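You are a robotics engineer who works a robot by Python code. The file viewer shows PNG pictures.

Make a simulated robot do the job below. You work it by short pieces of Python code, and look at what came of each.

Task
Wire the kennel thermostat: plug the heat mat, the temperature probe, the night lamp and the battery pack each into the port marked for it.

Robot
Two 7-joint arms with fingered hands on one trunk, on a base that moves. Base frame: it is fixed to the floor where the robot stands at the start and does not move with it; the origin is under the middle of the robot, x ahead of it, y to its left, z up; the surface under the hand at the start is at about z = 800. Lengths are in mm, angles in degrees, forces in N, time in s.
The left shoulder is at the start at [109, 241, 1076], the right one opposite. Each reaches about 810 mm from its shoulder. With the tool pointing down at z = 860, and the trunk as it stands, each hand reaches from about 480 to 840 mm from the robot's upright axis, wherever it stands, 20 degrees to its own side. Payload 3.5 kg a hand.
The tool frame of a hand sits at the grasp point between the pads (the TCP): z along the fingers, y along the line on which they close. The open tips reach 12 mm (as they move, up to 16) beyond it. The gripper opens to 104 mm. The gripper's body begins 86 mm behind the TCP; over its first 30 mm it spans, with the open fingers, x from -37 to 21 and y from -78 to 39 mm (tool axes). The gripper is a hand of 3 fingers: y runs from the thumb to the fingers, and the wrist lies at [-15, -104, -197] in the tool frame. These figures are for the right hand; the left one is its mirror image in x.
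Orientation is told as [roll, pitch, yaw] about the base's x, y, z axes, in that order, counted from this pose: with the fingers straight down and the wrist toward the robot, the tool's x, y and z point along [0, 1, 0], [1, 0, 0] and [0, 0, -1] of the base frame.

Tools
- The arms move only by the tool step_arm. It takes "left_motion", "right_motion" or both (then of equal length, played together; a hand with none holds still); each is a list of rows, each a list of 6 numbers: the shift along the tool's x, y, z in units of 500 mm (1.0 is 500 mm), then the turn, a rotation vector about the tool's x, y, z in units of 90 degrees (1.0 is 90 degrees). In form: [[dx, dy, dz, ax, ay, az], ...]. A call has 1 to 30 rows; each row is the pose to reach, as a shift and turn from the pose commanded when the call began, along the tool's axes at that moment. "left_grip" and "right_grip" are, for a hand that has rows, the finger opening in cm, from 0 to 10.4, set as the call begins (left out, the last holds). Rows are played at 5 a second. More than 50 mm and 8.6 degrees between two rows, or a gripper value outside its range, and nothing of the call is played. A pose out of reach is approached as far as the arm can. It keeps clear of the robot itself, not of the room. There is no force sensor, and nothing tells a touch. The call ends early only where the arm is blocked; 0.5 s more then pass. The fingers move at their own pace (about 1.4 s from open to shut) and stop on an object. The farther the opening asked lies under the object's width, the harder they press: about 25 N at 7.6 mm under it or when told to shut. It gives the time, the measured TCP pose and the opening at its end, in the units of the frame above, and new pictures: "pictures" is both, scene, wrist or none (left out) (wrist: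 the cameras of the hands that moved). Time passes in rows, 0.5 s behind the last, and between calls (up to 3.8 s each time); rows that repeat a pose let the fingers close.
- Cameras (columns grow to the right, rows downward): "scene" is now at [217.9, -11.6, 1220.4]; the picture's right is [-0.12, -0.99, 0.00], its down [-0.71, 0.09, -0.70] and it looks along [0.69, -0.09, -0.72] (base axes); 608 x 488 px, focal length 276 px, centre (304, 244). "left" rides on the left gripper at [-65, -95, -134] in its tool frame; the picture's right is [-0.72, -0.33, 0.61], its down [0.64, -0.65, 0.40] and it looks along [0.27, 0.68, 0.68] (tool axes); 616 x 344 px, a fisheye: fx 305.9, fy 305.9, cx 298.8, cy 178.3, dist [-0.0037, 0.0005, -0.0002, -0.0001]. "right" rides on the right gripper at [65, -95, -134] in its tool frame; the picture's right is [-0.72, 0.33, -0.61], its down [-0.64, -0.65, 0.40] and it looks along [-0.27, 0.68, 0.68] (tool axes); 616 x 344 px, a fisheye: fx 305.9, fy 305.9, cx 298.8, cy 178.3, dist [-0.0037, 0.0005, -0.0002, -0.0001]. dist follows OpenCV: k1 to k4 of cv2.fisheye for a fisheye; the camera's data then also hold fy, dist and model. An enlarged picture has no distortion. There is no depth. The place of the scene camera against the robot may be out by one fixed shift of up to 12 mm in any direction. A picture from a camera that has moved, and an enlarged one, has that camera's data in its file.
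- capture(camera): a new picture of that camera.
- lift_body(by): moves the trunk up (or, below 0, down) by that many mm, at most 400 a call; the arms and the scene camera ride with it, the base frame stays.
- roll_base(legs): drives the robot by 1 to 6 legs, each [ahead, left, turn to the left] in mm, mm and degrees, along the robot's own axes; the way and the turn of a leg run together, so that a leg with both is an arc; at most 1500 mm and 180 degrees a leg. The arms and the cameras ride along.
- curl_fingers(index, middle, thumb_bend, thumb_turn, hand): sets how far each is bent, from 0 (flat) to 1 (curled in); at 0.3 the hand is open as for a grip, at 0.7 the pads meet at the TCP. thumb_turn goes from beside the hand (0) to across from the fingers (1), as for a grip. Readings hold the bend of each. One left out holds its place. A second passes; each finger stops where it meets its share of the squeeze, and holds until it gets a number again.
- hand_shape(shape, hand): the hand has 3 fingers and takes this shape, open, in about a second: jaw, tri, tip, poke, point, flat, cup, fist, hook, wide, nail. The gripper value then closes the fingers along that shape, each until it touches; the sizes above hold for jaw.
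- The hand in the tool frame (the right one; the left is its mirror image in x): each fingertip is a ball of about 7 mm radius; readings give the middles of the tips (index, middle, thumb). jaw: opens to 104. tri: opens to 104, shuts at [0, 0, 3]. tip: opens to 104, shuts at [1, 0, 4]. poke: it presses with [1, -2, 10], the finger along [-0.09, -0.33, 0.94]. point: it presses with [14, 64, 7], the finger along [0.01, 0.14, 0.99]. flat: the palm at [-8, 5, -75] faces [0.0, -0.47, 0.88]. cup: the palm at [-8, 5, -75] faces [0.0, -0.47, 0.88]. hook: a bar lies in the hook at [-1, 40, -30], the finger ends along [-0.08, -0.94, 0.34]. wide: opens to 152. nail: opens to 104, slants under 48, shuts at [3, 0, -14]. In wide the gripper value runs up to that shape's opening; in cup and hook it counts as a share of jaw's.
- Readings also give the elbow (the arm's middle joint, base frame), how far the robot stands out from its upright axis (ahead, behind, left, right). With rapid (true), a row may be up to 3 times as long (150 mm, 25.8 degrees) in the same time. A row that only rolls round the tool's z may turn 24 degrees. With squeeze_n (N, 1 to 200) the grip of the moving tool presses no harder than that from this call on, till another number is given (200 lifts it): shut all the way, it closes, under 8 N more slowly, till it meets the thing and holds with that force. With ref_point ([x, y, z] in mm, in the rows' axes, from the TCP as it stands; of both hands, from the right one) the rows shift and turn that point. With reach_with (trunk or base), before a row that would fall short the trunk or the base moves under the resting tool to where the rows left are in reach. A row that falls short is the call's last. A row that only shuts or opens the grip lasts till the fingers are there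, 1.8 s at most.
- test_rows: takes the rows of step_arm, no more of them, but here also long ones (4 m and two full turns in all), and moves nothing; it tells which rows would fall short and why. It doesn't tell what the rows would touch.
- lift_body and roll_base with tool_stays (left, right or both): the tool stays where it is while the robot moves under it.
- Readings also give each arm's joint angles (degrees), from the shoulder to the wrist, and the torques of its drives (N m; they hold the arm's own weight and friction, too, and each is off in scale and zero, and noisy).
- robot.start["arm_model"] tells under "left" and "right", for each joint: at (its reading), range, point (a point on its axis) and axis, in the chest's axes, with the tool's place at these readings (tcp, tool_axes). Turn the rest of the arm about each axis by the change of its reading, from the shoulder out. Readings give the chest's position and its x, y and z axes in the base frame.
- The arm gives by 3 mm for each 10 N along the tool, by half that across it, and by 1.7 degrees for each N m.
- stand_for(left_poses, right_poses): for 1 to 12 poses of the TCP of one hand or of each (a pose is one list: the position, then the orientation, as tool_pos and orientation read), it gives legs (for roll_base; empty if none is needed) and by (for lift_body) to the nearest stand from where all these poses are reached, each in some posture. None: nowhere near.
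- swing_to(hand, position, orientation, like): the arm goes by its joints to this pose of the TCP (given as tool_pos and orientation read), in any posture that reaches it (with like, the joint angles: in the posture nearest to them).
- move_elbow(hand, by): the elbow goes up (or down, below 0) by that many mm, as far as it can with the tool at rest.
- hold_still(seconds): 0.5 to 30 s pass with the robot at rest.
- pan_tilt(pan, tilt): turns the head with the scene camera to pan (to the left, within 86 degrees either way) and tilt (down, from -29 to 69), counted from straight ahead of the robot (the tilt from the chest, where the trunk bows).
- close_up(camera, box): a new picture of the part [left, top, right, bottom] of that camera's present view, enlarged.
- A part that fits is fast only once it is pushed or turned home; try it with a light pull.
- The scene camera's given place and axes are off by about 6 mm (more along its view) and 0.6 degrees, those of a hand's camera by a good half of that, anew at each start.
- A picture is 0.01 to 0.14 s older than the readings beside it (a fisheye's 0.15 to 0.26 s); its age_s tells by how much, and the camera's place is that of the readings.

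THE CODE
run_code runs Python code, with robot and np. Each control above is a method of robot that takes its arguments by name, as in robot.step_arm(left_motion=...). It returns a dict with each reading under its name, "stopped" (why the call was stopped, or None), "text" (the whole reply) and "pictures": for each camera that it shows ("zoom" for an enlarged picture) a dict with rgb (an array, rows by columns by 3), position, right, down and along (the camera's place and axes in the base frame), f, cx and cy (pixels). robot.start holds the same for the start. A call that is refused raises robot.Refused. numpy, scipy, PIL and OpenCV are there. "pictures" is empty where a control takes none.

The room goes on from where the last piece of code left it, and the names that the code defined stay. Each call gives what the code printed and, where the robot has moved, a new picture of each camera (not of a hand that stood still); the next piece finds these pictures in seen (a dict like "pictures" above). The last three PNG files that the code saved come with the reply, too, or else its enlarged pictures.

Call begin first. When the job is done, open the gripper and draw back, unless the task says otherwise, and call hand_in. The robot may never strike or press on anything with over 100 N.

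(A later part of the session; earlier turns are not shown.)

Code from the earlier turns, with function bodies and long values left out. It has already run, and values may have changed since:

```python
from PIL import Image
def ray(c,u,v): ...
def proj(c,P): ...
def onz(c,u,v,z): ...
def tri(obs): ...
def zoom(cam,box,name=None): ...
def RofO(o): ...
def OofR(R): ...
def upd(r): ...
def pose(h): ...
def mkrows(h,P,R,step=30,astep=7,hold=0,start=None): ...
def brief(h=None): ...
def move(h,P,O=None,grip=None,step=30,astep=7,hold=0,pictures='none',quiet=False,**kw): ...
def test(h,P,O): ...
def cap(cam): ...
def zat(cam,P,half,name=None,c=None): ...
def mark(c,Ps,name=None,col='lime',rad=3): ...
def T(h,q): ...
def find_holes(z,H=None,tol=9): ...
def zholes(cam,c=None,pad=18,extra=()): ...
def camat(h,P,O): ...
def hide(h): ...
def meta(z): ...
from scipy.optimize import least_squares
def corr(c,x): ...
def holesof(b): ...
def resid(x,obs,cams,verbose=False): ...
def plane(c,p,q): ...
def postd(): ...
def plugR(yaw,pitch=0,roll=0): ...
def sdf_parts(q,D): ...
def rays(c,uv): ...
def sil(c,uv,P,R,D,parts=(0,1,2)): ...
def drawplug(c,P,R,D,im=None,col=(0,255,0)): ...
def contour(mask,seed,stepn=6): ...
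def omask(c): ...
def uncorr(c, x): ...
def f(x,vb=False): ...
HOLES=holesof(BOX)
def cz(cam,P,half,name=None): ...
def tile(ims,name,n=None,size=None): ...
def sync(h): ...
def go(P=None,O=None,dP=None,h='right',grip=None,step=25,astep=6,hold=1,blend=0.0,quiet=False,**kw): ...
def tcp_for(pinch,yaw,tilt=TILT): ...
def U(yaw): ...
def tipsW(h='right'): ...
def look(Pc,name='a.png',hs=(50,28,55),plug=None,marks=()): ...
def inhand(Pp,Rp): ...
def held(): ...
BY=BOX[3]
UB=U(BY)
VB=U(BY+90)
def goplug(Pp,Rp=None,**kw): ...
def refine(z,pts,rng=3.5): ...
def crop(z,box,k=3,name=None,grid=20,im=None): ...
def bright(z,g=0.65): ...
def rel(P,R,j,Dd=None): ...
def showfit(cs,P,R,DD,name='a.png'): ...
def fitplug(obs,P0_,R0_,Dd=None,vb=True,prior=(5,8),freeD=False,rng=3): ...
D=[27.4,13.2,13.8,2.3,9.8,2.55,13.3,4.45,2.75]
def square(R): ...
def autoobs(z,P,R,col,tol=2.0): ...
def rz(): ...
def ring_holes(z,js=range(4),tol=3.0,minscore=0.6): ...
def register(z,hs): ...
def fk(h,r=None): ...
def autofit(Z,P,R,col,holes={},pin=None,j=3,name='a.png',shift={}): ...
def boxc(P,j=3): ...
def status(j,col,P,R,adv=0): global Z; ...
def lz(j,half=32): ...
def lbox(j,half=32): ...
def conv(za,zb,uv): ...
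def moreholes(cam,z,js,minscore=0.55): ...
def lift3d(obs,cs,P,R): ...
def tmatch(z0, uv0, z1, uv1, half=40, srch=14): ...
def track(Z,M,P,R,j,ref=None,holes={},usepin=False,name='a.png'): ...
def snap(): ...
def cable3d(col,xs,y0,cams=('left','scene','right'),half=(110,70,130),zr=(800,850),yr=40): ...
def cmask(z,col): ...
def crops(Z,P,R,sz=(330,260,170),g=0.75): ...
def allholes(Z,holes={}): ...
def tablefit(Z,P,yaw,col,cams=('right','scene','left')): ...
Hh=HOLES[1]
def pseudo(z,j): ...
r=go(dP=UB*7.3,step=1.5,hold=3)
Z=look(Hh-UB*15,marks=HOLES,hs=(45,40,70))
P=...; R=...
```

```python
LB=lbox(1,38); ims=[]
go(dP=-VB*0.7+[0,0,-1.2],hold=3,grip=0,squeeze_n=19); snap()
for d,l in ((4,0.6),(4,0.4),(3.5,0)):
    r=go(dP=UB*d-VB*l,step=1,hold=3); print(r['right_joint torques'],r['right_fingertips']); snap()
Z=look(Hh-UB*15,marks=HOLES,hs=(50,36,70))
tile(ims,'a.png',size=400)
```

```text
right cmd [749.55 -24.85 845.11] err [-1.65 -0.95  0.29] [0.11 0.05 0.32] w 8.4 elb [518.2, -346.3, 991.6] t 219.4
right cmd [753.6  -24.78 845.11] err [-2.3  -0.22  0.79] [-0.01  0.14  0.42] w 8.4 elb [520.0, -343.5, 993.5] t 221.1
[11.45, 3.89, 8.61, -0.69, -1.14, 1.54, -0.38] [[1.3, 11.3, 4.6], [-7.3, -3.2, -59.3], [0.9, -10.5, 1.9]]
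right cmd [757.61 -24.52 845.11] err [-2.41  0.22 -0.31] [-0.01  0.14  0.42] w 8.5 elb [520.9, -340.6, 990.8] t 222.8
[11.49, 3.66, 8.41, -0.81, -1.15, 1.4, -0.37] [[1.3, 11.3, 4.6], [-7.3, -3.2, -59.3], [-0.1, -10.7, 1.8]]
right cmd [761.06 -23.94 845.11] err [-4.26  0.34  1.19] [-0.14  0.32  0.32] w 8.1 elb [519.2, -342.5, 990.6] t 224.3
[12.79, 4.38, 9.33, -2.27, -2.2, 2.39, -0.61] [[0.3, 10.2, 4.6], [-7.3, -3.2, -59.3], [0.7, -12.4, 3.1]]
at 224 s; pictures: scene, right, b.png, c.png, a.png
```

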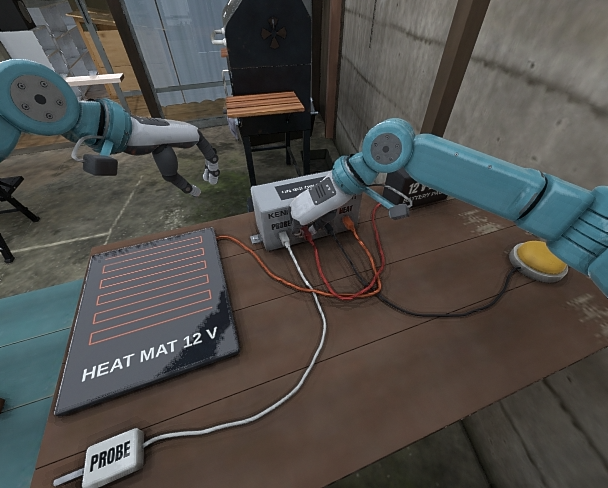

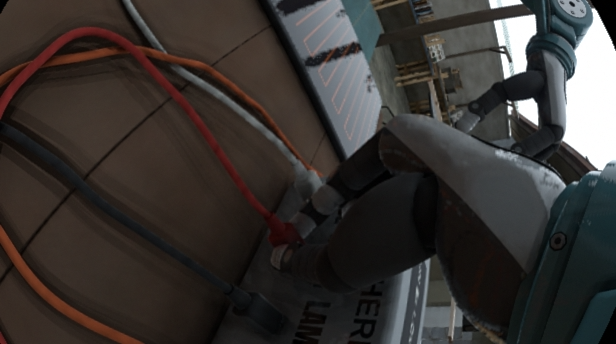

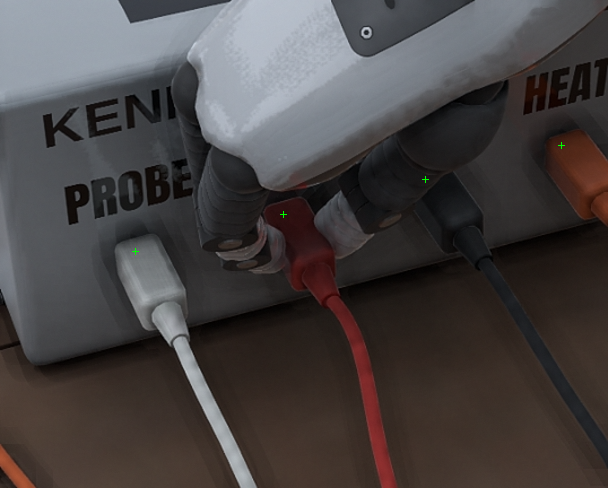

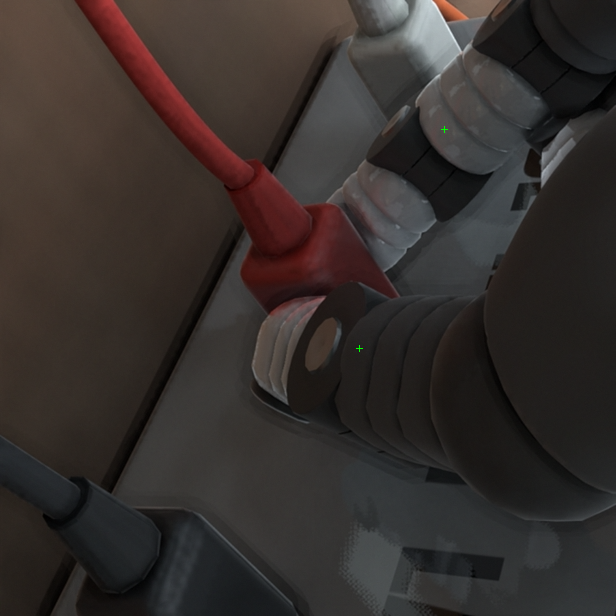

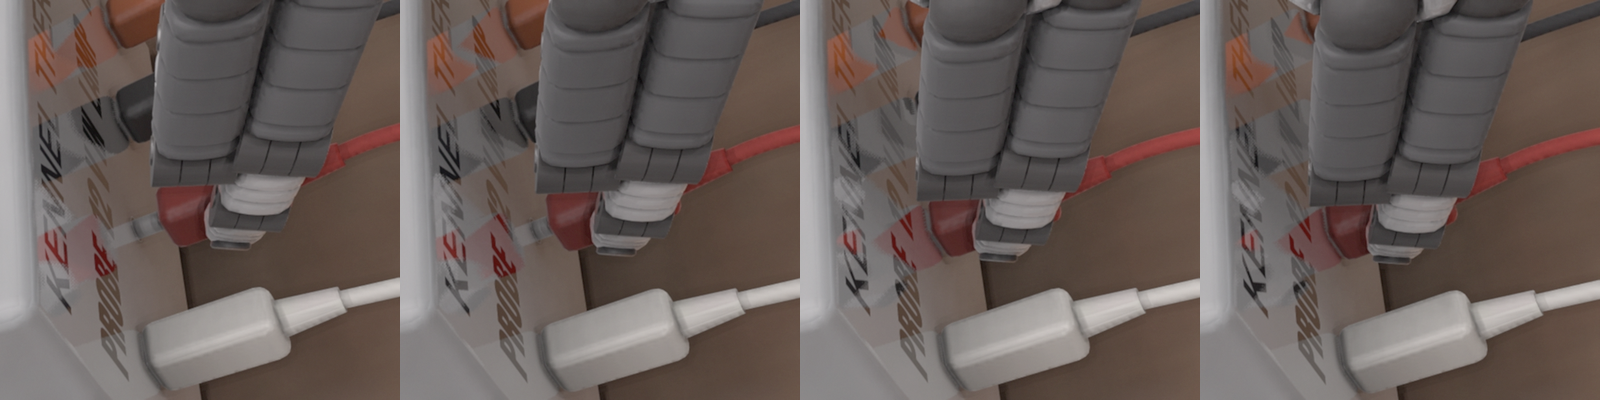

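```python
ims=[]
r=go(dP=UB*1.0,step=1,hold=3); print(r['right_joint torques']); snap()
r=go(dP=-UB*6.7,step=1.5,hold=2); print(r['right_joint torques'])
r=go(dP=-UB*2.4,step=1,hold=3); print(r['right_joint torques']); snap()
r=go(dP=UB*5.2,step=1.5,hold=2); print(r['right_joint torques'])
r=go(dP=-UB*2.6,step=1.5,hold=1)
r=go(grip=22,hold=5)
r=go(dP=-UB*5+[0,0,20],step=7)
r=go(dP=-UB*25+[0,0,55],step=15,hold=2)
go([745,-150,960],[-15,0,85],step=20,hold=2,blend=0.3)
snap()
tile(ims,'a.png',size=520)
Image.fromarray(bright(cz('scene',HOLES.mean(0)-UB*20,58),0.8)).save('b.png')
Image.fromarray(bright(cz('left',HOLES.mean(0)-UB*20,68),0.8)).save('c.png')
```

```text
right cmd [762.05 -23.78 845.11] err [-4.95  0.28  1.29] [-0.23  0.3   0.32] w 8.1 elb [519.2, -342.5, 990.6] t 225.4
[13.11, 4.23, 9.82, -2.73, -2.42, 2.83, -0.69]
right cmd [755.44 -24.88 845.11] err [-0.74  0.68  0.59] [ 0.02 -0.06 -0.08] w 8.1 elb [521.3, -341.8, 989.0] t 226.9
[11.06, 3.15, 8.27, 0.51, -0.39, 0.87, -0.26]
right cmd [753.07 -25.28 845.11] err [ 0.93 -0.52  0.09] [ 0.04 -0.16 -0.08] w 8.2 elb [520.2, -345.5, 992.1] t 228.2
[9.56, 2.61, 6.43, 1.38, 0.36, -0.14, -0.07]
right cmd [758.2  -24.42 845.11] err [-3.1  -0.58  0.99] [-0.09  0.02 -0.08] w 8.6 elb [522.7, -342.9, 990.5] t 229.5
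[10.37, 3.0, 7.78, 0.12, -0.64, 1.28, -0.31]
right cmd [755.64 -24.85 845.11] err [-0.94  0.05  0.89] [-0.06 -0.18 -0.08] w 8.5 elb [520.2, -343.5, 986.6] t 230.2
right cmd [755.64 -24.85 845.11] err [ 0.66  1.25 -0.01] [ 0.04 -0.16  0.02] w 21.2 elb [521.2, -342.3, 991.5] t 232.4
right cmd [750.7  -25.67 865.11] err [-0.9  -0.23 -0.21] [-0.05 -0.27  0.02] w 21.2 elb [521.2, -345.2, 999.0] t 233.3
right cmd [726.05 -29.8  920.11] err [-1.65 -0.1  -0.01] [-0.05 -0.27  0.02] w 21.2 elb [519.3, -356.0, 1016.2] t 234.8
right cmd [ 745. -150.  960.] err [ 2.2 -1.5  2.1] [ 0.08 -0.21  0.2 ] w 21.2 elb [483.0, -396.6, 1047.2] t 236.7
at 237 s; pictures: scene, right, a.png, b.png, c.png
```

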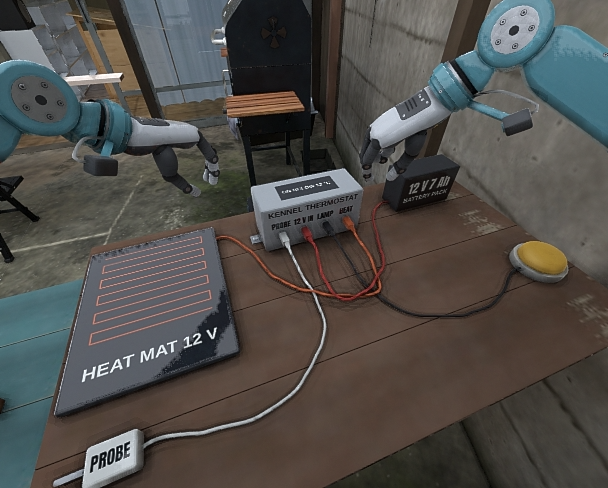

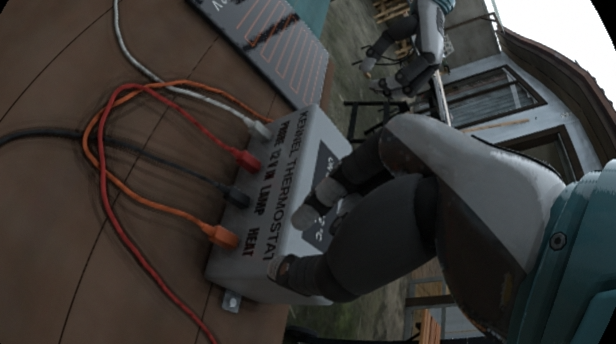

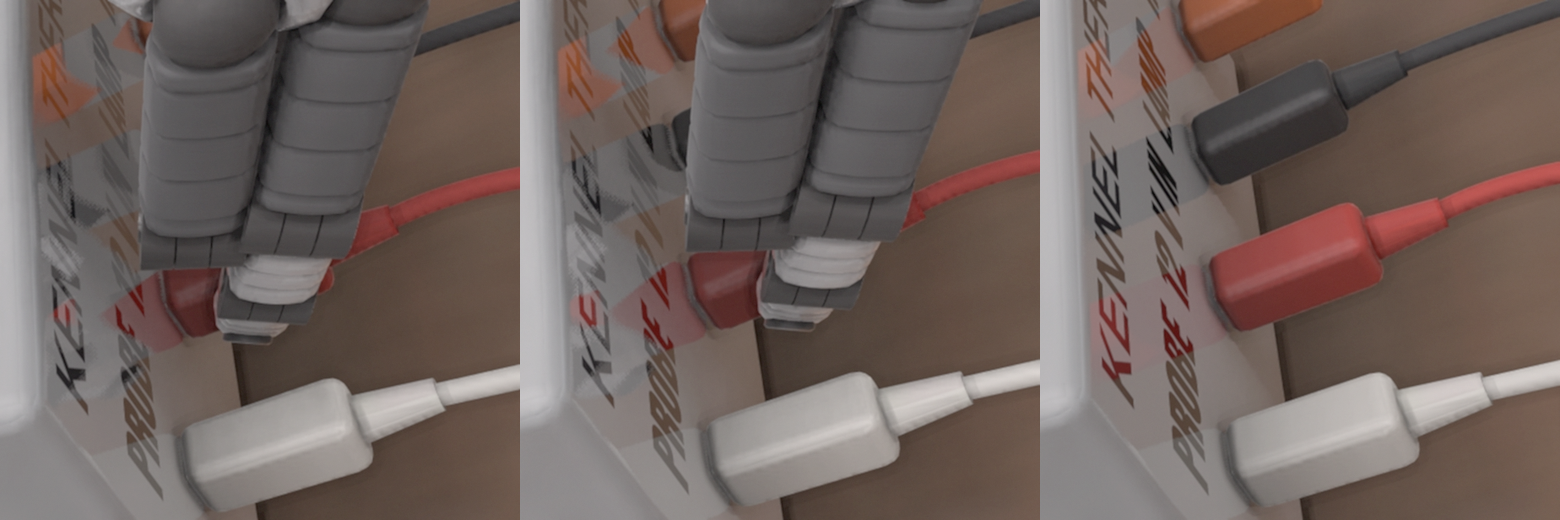

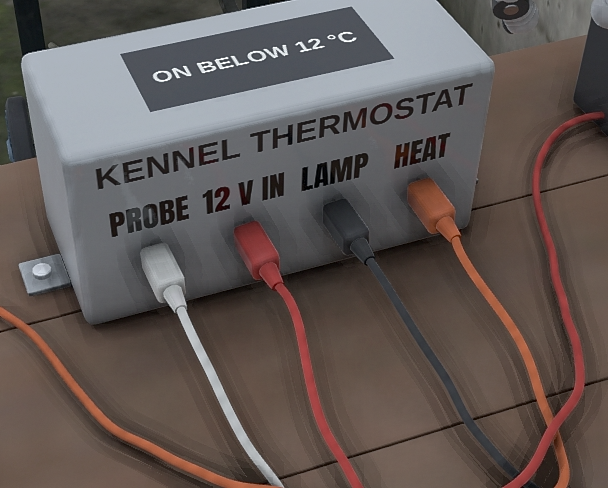

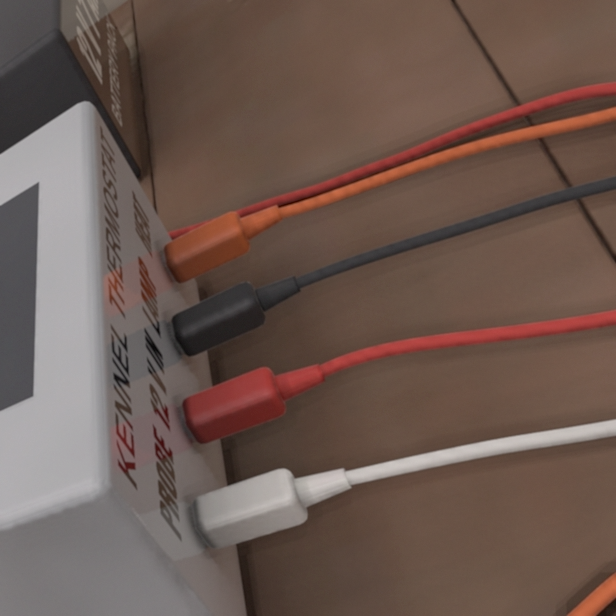

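```python
for j,col in enumerate(['white','red','black','orange']):
    Pp=HOLES[j]-UB*(D[0]/2); z=cz('left',Pp,40); out=[]
    b,o=autoobs(z,Pp,plugR(BY),col,2.0); uv=np.vstack([b,o])+.5
    oo,d=rays(z,uv); Q=oo+d*((HOLES[j][2]-oo[2])/d[:,2])[:,None]; uv=uv[(Q-Pp)@UB<0]
    s=least_squares(lambda y:sil(z,uv,Pp+UB*y[0]+VB*y[1],plugR(BY+y[2]),D,(0,2))/0.3,np.zeros(3),loss='cauchy')
    print(col,'front face past box face (mm), left, yaw',s.x,len(uv))
go([660,-90,1030],[-10,0,75],step=25,hold=1)
r=upd(robot.hand_shape(shape='jaw',hand='right'))
go([620,-70,1060],[-5,0,55],step=25,hold=3,grip=104,squeeze_n=200)
sync('left')
go([780,180,1040],[0,-8,-42],h='left',step=25); print(postd())
go([700,250,1120],[0,0,-25],h='left',step=25,grip=104,hold=4); print(postd())
r=upd(robot.hold_still(seconds=3))
r=upd(robot.pan_tilt(pan=-20,tilt=45)); print(r['text'])
Image.fromarray(bright(cz('scene',HOLES.mean(0)-UB*20,58),0.8)).save('a.png')
```

```text
white front face past box face (mm), left, yaw [-0.27  0.22  1.13] 58
red front face past box face (mm), left, yaw [-0.56  0.57 -0.18] 50
black front face past box face (mm), left, yaw [0.28 1.65 4.29] 33
orange front face past box face (mm), left, yaw [-0.61  0.99 -0.94] 40
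right cmd [ 660.  -90. 1030.] err [ 0.6  0.  -0.1] [-0.24 -0.14  0.  ] w 21.2 elb [493.1, -387.2, 1076.4] t 238.3
right cmd [ 620.  -70. 1060.] err [ 0.2 -1.2  0. ] [ 0.07 -0.42  0.1 ] w 101.0 elb [502.8, -381.1, 1102.1] t 240.8
left cmd [ 780.  180. 1040.] err [-3.2 -2.1 -1.9] [-0.26 -0.44 -0.19] w 22.0 elb [472.6, 437.0, 1131.9] t 242.0
164.412803637673
left cmd [ 700.  250. 1120.] err [-2.7  2.1 -1. ] [-0.08 -0.4  -0.3 ] w 98.8 elb [422.5, 482.1, 1192.7] t 244.1
226.85931763980955
time_s: 248.1
left_tool_pos: [697.3, 252.1, 1118.9]
left_orientation: [0.1, -0.4, -25.3]
left_grip_width: 98.8
left_shape: jaw
left_bend: [0.3, 0.3, 0.34, 0.97]
left_fingertips: [[-5.3, 57.6, 3.0], [11.2, 59.2, 3.8], [-0.1, -60.1, 2.3]]
left_joint angles: [129.5, 32.0, -80.4, 84.7, 96.0, -79.4, 21.9]
left_joint torques: [14.23, -1.42, 5.8, -1.24, -0.11, 0.65, -0.01]
left_elbow: [424.1, 482.7, 1192.9]
right_tool_pos: [620.3, -70.8, 1059.9]
right_orientation: [-5.0, 0.0, 55.1]
right_grip_width: 101.0
right_shape: jaw
right_bend: [0.32, 0.3, 0.3, 0.97]
right_fingertips: [[5.9, 58.1, 2.8], [-11.2, 59.0, 4.2], [-0.2, -59.6, 1.6]]
right_joint angles: [107.9, 58.7, -53.0, 123.4, 96.4, -89.0, 20.3]
right_joint torques: [7.3, 0.17, 5.93, -1.84, -0.23, 0.42, -0.09]
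right_elbow: [505.4, -380.8, 1103.3]
trunk travel left (down, up): [-175.0, 579.0]
robot x, y, heading: [138.1, 47.7, 9.9]
stands out: [656.0, 240.0, 446.0, 560.0]
chest position: [226.5, 65.0, 1079.8]
chest axes: [[0.9542, 0.1649, -0.2495], [-0.1703, 0.9854, 0.0], [0.2459, 0.0425, 0.9684]]
head pan, tilt: [-20.1, 45.0]
at 248 s; pictures: scene, right, left, a.png
```

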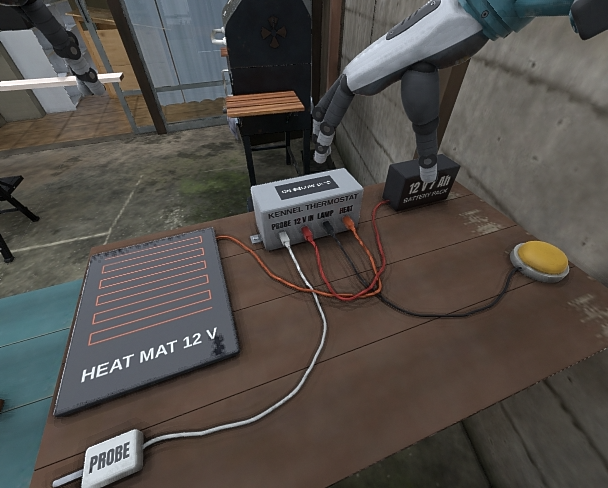

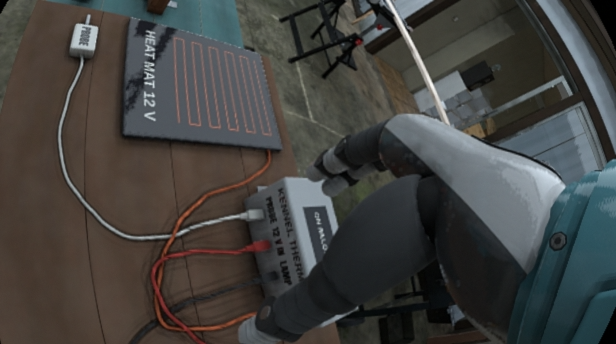

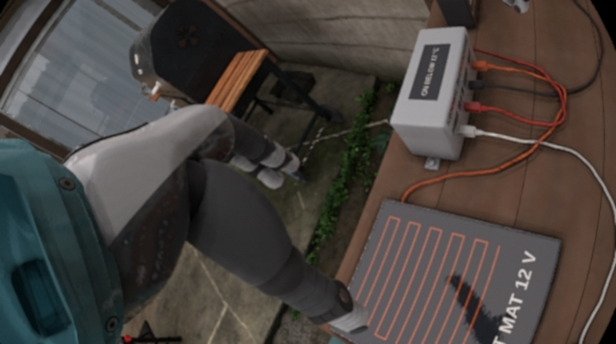

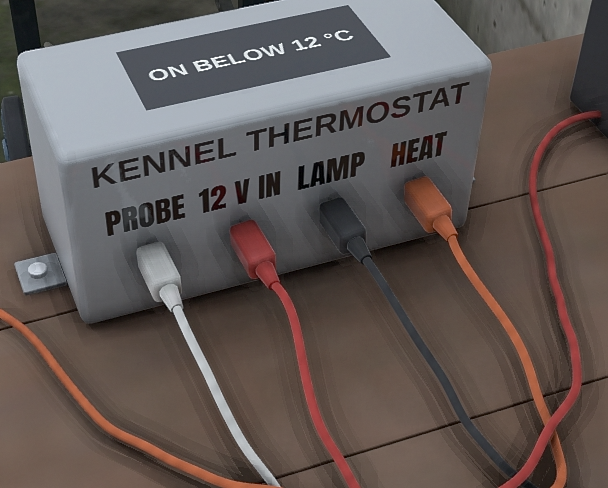

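Request:
hand_in()

```text
Handed in.
```

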